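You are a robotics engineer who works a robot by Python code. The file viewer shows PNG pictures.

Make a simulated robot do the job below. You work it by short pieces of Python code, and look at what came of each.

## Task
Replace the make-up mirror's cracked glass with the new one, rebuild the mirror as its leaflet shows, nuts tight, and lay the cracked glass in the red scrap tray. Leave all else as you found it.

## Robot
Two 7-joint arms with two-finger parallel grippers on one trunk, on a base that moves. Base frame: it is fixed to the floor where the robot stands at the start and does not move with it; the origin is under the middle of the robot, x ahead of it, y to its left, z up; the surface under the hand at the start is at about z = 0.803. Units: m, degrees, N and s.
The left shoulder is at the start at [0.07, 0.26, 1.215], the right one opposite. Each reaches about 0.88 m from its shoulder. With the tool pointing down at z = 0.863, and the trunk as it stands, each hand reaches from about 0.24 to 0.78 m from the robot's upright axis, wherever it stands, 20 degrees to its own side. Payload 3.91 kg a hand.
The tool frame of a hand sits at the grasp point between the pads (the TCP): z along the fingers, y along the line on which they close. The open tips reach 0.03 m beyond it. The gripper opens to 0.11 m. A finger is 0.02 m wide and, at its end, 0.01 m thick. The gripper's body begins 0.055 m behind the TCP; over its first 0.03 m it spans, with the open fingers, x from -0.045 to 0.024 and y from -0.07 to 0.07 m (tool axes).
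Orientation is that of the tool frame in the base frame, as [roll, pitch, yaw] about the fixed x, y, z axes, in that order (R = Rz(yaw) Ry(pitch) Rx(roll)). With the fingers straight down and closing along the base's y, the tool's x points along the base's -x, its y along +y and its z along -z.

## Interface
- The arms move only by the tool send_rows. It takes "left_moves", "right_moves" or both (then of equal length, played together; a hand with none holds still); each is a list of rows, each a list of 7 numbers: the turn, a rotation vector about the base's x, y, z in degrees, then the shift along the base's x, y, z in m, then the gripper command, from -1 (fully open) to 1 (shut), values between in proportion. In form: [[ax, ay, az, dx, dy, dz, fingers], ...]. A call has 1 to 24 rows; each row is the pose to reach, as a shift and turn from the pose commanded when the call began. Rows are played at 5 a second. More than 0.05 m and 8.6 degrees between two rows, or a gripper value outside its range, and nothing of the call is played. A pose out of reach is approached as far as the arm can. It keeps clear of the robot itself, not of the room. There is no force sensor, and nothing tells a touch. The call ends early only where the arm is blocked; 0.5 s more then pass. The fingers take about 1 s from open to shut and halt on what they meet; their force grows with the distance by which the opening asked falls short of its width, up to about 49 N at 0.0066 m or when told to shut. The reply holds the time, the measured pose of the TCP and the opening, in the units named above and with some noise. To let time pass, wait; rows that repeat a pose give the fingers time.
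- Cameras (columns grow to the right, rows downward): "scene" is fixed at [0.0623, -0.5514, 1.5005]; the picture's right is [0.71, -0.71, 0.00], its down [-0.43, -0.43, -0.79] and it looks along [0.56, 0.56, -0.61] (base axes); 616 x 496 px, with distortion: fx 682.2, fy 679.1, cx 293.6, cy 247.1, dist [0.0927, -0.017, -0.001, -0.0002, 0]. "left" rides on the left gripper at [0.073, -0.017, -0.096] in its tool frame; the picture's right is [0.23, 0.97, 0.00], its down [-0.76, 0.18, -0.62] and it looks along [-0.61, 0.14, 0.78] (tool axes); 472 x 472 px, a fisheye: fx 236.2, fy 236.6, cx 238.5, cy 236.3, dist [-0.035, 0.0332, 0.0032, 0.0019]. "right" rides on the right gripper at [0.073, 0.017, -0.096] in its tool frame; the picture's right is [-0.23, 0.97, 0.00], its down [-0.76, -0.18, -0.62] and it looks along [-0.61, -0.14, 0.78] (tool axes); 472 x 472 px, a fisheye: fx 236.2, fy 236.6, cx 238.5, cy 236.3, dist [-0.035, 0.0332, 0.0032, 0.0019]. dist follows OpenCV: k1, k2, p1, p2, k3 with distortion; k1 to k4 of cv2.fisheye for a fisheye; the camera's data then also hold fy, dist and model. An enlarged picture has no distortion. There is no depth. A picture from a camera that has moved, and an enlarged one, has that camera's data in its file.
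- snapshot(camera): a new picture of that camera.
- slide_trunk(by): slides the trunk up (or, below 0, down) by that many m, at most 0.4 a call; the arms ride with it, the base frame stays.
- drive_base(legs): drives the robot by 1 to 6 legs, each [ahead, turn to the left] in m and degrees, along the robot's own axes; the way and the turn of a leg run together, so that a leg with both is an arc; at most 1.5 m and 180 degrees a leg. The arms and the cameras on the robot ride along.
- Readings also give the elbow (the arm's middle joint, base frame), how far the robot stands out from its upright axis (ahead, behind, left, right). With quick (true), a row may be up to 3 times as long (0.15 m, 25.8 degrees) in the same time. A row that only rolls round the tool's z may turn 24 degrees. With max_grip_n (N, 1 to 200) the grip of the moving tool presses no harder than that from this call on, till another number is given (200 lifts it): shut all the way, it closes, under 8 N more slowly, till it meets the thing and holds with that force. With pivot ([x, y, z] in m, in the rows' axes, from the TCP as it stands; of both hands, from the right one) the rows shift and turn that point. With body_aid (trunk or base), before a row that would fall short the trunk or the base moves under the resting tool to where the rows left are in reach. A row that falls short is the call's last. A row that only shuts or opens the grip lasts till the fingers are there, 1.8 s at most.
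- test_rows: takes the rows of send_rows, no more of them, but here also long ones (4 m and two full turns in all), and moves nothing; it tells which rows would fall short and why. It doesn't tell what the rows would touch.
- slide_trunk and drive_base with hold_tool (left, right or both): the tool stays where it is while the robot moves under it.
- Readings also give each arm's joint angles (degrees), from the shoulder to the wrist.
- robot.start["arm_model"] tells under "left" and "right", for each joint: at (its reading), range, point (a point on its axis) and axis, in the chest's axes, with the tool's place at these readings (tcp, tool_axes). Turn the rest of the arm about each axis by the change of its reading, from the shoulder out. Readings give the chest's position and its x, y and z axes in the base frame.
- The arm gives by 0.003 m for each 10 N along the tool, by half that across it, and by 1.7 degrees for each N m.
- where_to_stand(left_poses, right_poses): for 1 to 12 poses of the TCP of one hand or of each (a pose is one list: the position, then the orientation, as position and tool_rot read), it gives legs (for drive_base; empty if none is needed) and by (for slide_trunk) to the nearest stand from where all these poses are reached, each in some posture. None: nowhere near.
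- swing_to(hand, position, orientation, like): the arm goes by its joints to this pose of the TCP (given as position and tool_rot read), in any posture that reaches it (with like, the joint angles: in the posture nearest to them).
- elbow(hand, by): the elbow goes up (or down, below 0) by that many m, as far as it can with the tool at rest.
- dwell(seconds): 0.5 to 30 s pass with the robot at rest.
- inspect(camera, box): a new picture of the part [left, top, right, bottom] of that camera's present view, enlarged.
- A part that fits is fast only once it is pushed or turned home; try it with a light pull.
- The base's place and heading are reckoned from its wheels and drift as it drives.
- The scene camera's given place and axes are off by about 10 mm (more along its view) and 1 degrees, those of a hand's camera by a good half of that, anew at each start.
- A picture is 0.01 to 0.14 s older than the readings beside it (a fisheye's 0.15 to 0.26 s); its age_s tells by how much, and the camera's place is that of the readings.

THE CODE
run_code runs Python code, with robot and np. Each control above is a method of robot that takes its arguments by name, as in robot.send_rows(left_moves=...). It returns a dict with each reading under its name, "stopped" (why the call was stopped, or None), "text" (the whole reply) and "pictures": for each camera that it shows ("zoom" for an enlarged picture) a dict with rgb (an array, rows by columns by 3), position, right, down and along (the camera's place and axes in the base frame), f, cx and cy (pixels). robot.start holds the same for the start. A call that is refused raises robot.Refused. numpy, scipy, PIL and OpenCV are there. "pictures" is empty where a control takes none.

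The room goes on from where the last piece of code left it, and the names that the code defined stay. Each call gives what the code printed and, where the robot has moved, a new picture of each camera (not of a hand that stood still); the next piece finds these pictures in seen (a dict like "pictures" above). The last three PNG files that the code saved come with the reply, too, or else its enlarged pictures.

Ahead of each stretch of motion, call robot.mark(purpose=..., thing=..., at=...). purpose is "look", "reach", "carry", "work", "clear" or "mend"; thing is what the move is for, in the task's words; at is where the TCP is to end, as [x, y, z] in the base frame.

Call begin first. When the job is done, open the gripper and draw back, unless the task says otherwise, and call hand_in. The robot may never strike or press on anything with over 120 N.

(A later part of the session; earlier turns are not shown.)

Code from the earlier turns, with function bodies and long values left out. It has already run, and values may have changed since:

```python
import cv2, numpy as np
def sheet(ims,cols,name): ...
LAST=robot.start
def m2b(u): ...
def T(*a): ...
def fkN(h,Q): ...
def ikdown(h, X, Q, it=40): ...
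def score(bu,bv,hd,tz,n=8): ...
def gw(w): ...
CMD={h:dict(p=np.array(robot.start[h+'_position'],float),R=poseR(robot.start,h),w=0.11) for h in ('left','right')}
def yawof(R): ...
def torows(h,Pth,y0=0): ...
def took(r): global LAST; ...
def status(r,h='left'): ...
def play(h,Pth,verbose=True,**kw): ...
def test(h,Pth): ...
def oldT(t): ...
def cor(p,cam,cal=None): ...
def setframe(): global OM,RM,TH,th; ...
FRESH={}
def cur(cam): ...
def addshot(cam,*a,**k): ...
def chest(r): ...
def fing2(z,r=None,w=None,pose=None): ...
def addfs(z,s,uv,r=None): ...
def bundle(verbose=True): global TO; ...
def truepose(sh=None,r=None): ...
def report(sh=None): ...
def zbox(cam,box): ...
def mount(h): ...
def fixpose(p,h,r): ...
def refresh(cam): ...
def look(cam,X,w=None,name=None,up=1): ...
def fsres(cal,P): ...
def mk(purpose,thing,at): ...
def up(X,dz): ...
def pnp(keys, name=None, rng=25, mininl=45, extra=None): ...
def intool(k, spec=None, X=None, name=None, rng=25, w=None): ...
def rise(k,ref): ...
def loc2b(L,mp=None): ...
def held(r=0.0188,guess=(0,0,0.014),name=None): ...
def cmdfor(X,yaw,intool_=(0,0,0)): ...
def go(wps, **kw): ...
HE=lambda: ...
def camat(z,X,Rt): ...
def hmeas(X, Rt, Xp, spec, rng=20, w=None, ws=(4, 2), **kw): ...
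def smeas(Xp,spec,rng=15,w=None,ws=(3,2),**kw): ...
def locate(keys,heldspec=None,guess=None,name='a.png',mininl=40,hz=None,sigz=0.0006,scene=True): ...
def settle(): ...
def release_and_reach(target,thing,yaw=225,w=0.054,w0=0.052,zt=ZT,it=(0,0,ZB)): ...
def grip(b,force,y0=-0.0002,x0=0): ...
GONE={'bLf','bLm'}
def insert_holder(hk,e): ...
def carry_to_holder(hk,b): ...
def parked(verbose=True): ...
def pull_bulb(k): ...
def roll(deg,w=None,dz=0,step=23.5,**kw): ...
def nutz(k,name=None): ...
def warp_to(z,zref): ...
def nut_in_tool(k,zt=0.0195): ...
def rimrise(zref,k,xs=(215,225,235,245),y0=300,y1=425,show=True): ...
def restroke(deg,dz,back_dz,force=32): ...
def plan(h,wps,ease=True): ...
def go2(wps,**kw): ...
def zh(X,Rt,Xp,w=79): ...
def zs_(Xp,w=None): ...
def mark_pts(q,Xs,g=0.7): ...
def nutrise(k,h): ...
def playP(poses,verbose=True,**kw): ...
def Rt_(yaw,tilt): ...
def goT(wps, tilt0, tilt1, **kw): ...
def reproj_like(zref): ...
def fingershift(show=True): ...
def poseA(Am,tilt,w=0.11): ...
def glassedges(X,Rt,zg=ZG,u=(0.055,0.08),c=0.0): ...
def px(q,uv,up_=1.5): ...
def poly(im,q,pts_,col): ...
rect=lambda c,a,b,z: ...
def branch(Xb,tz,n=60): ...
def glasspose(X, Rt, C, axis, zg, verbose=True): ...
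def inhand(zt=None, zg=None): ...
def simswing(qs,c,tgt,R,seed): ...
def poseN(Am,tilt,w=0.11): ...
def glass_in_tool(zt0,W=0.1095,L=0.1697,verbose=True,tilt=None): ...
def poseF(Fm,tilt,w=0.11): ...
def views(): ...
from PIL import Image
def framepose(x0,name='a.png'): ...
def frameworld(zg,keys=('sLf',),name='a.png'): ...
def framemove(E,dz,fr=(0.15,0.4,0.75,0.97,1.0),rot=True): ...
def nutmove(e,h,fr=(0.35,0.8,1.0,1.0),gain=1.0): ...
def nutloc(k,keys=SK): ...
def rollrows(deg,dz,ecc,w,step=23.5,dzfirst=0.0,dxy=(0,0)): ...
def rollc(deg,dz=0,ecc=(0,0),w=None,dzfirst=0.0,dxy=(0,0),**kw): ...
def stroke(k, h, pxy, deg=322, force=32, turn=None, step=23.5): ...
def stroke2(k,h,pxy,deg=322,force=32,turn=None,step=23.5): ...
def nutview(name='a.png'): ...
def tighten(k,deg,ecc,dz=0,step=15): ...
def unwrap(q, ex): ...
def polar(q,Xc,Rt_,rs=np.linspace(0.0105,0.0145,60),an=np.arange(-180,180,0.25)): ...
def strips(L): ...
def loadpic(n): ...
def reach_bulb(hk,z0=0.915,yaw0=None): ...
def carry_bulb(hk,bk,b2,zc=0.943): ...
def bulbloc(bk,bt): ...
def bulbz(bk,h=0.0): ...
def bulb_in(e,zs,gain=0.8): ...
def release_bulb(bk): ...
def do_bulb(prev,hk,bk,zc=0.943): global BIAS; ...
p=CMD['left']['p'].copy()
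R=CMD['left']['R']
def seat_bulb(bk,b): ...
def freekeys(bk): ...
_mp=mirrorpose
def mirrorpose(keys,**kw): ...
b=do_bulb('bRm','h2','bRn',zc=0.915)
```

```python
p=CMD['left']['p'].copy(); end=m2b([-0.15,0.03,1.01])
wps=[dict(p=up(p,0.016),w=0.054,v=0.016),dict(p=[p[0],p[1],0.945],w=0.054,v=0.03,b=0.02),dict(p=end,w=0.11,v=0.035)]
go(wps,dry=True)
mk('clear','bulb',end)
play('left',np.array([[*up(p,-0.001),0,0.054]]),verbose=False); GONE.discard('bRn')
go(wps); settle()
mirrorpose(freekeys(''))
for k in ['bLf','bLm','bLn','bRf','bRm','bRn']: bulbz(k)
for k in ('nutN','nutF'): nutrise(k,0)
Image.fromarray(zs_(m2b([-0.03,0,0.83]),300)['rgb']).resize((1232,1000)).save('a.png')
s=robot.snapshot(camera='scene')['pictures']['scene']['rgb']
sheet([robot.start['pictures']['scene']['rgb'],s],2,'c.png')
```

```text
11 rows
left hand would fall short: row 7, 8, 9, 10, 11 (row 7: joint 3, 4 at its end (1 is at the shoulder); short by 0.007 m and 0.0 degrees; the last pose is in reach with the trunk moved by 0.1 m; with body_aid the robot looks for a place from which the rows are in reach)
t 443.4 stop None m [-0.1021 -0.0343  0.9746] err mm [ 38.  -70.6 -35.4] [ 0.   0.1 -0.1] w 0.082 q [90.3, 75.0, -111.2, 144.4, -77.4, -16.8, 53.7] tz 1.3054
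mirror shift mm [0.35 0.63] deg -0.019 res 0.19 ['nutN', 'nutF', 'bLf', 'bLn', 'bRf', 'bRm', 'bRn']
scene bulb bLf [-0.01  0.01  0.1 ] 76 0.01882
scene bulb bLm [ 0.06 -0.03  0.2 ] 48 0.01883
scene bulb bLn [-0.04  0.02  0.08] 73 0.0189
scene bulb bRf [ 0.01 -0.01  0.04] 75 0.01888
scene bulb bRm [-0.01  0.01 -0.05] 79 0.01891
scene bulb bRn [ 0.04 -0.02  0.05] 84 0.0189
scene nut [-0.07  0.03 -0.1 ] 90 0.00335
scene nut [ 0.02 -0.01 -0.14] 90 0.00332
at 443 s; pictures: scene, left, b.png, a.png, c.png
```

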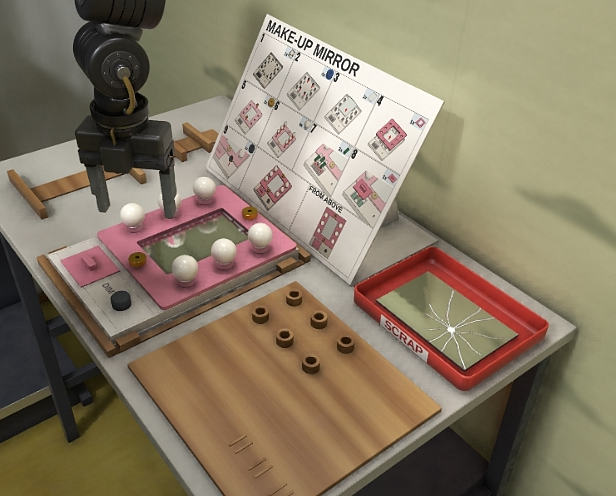

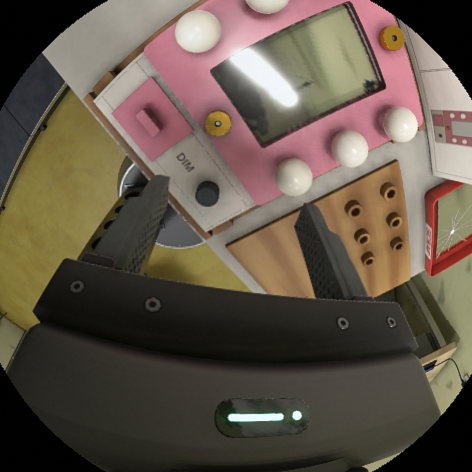

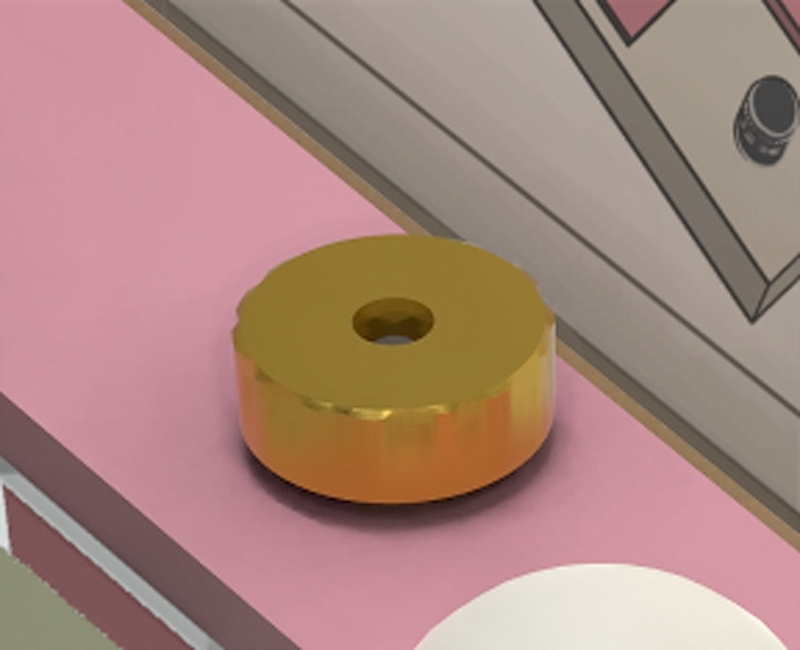

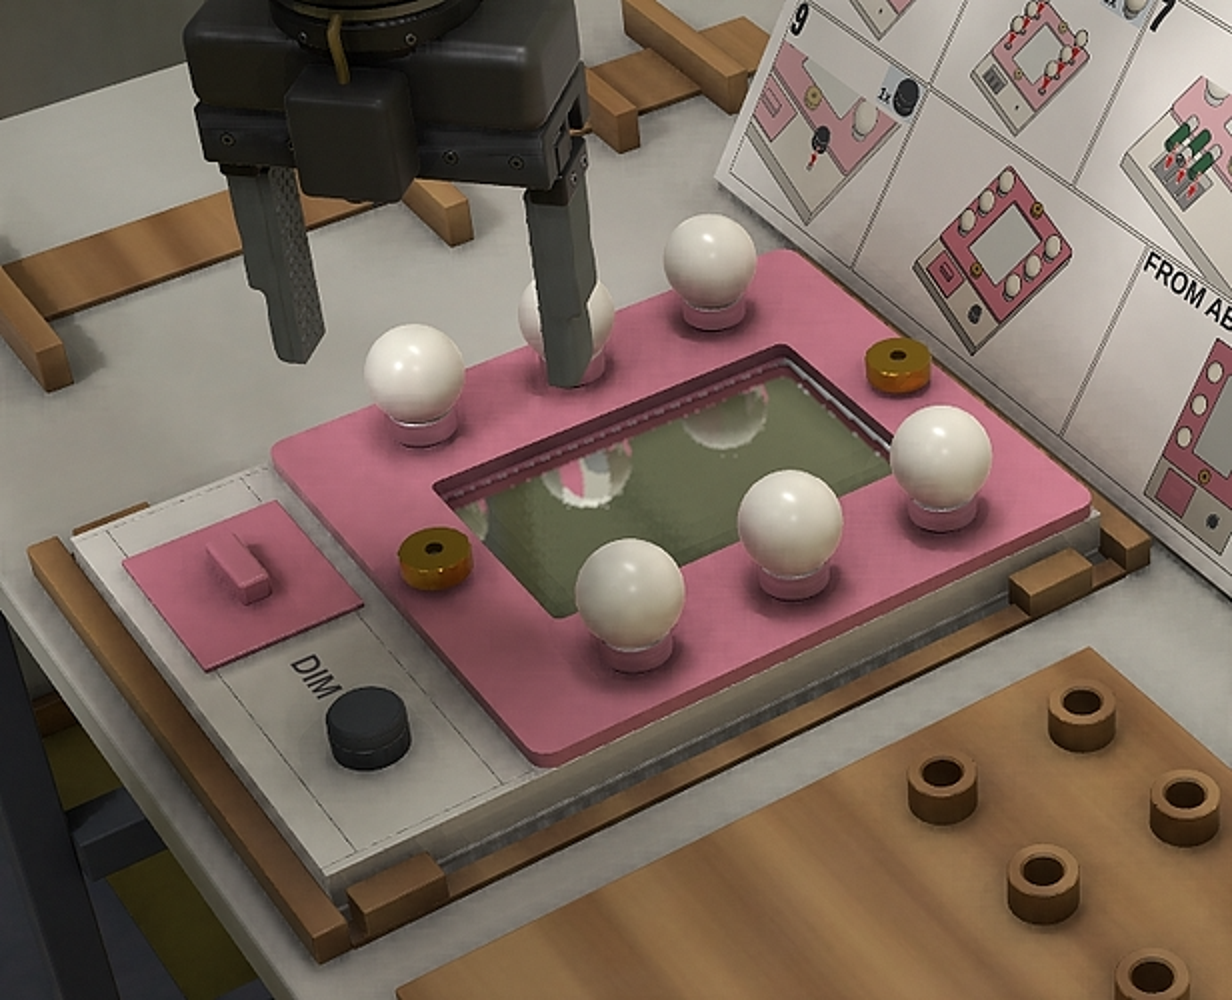

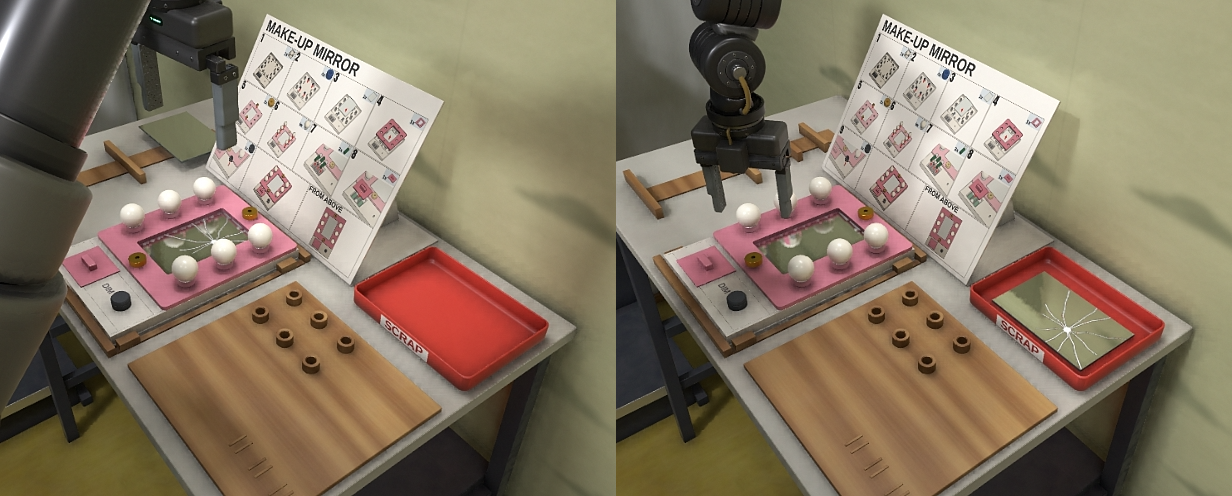

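```python
mk('clear','make-up mirror',up(np.array(LAST['left_position']),0.1))
r=robot.send_rows(left_moves=[[0,0,0,0,0,0,-1]]); took(r)
r=robot.slide_trunk(by=0.10); took(r); print(r['text'])
FRESH.clear()
Image.fromarray(zs_(m2b([-0.03,0,0.83]),290)['rgb']).resize((1232,1000)).save('a.png')
Image.fromarray(robot.inspect(camera='scene',box=[340,220,570,400])['pictures']['zoom']['rgb']).resize((1232,964)).save('b.png')
q=robot.inspect(camera='left',box=[130,0,430,300])['pictures']['zoom']; Image.fromarray(q['rgb']).resize((944,944)).save('c.png')
```

```text
time_s: 446.0
left_position: [0.4728, 0.1358, 1.0729]
left_tool_rot: [-179.9, 0.0, 36.5]
left_gripper_width: 0.1099
left_joint angles: [90.8, 74.9, -111.6, 144.4, -77.4, -16.6, 53.8]
left_elbow: [0.5444, 0.3475, 1.395]
right_position: [0.011, -0.5039, 1.104]
right_tool_rot: [-179.9, 0.1, 100.4]
right_gripper_width: 0.1099
right_joint angles: [111.8, 62.3, -130.6, 140.1, -68.8, -9.3, -157.6]
right_elbow: [-0.1733, -0.6156, 1.4602]
trunk travel left (down, up): [-0.916, 0.024]
robot x, y, heading: [0.0031, 0.0004, -39.4]
stands out: [0.398, 0.284, 0.687, 0.658]
chest position: [0.0, -0.0005, 1.4047]
chest axes: [[0.7692, -0.639, -0.0005], [0.639, 0.7692, 0.0], [0.0004, -0.0003, 1.0]]
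at 446 s; pictures: scene, right, left, a.png, b.png, c.png
```

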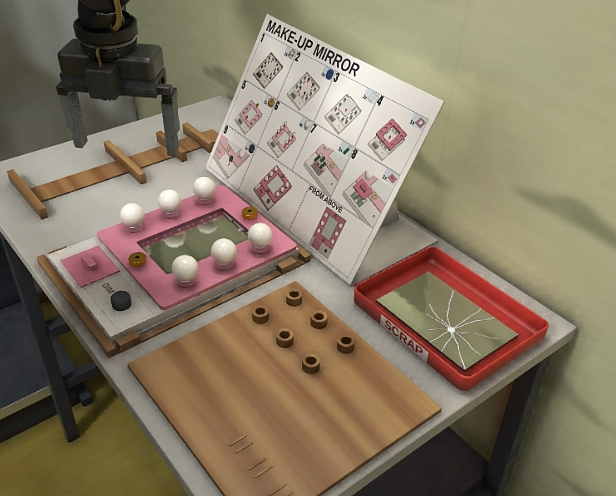

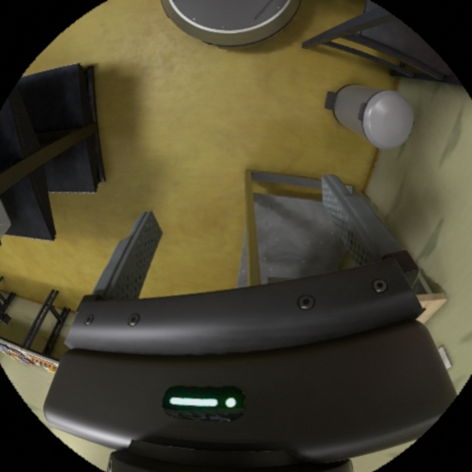

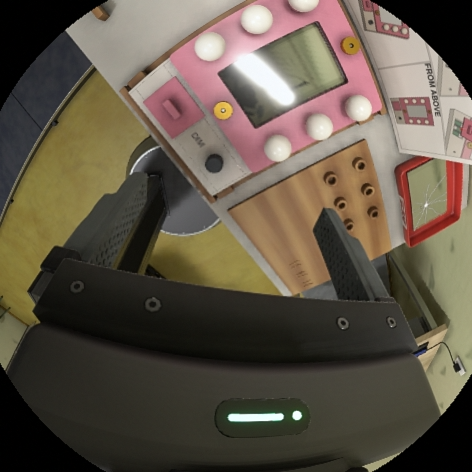

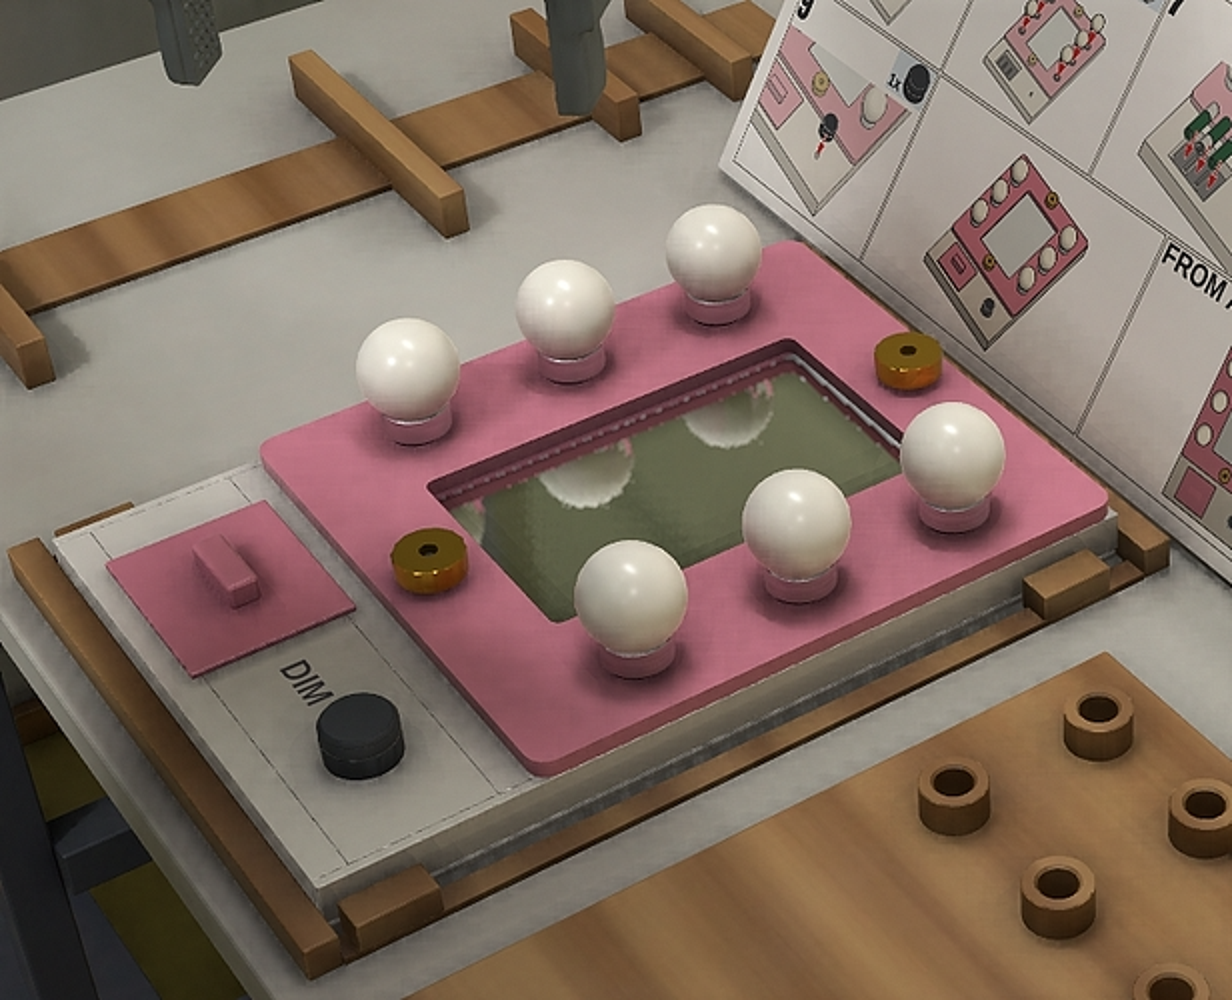

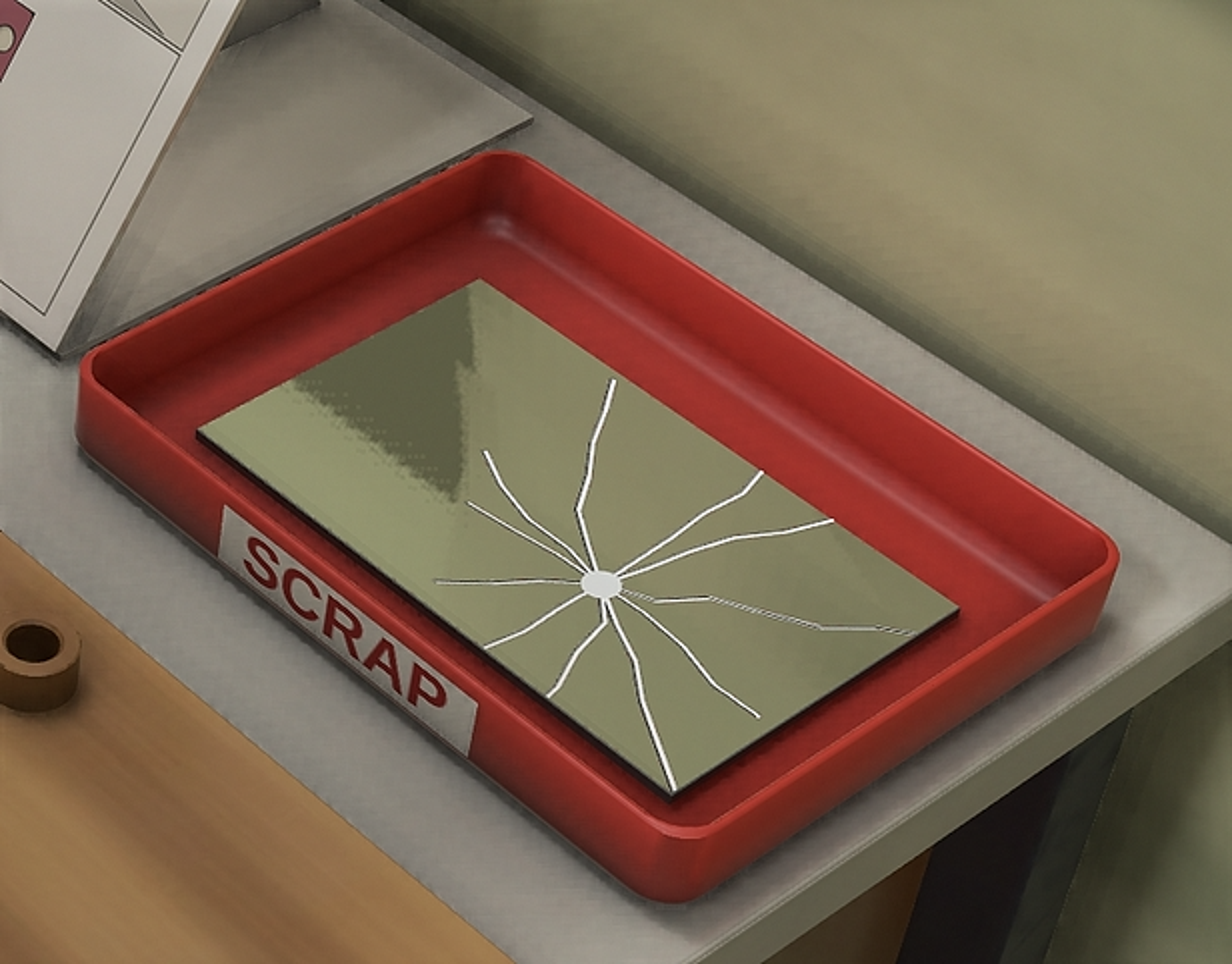

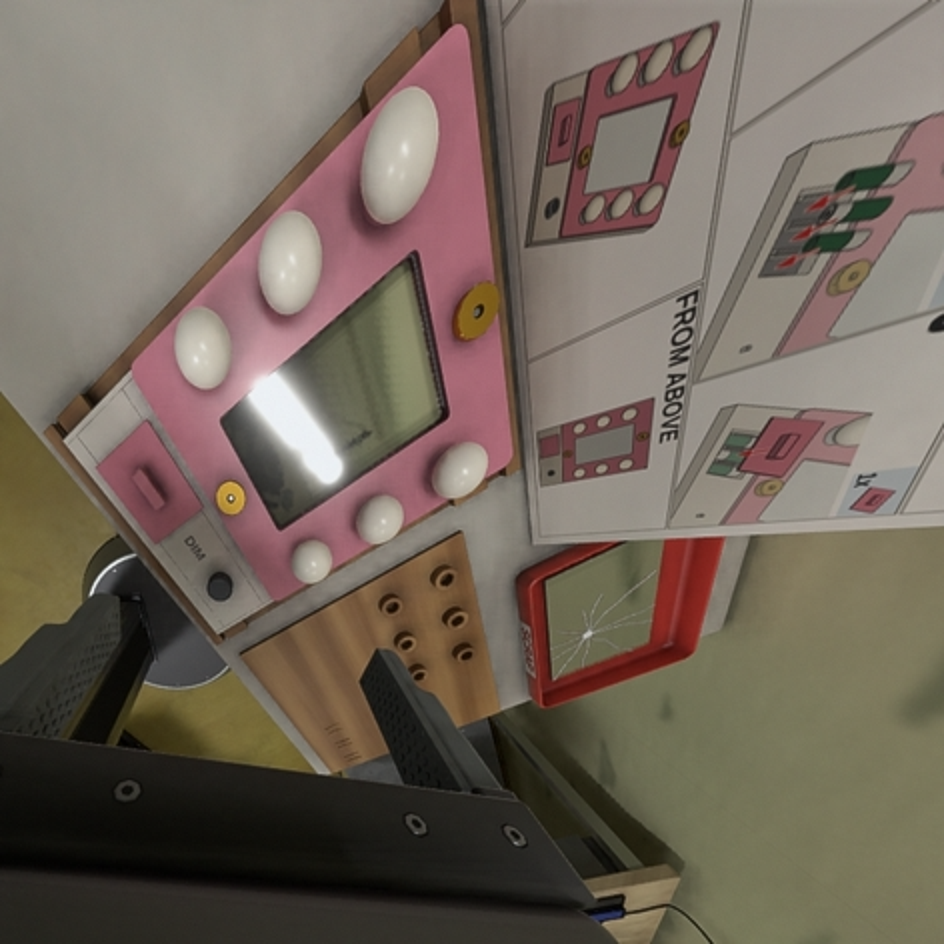

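Request:
hand_in()

```text
Handed in.
```

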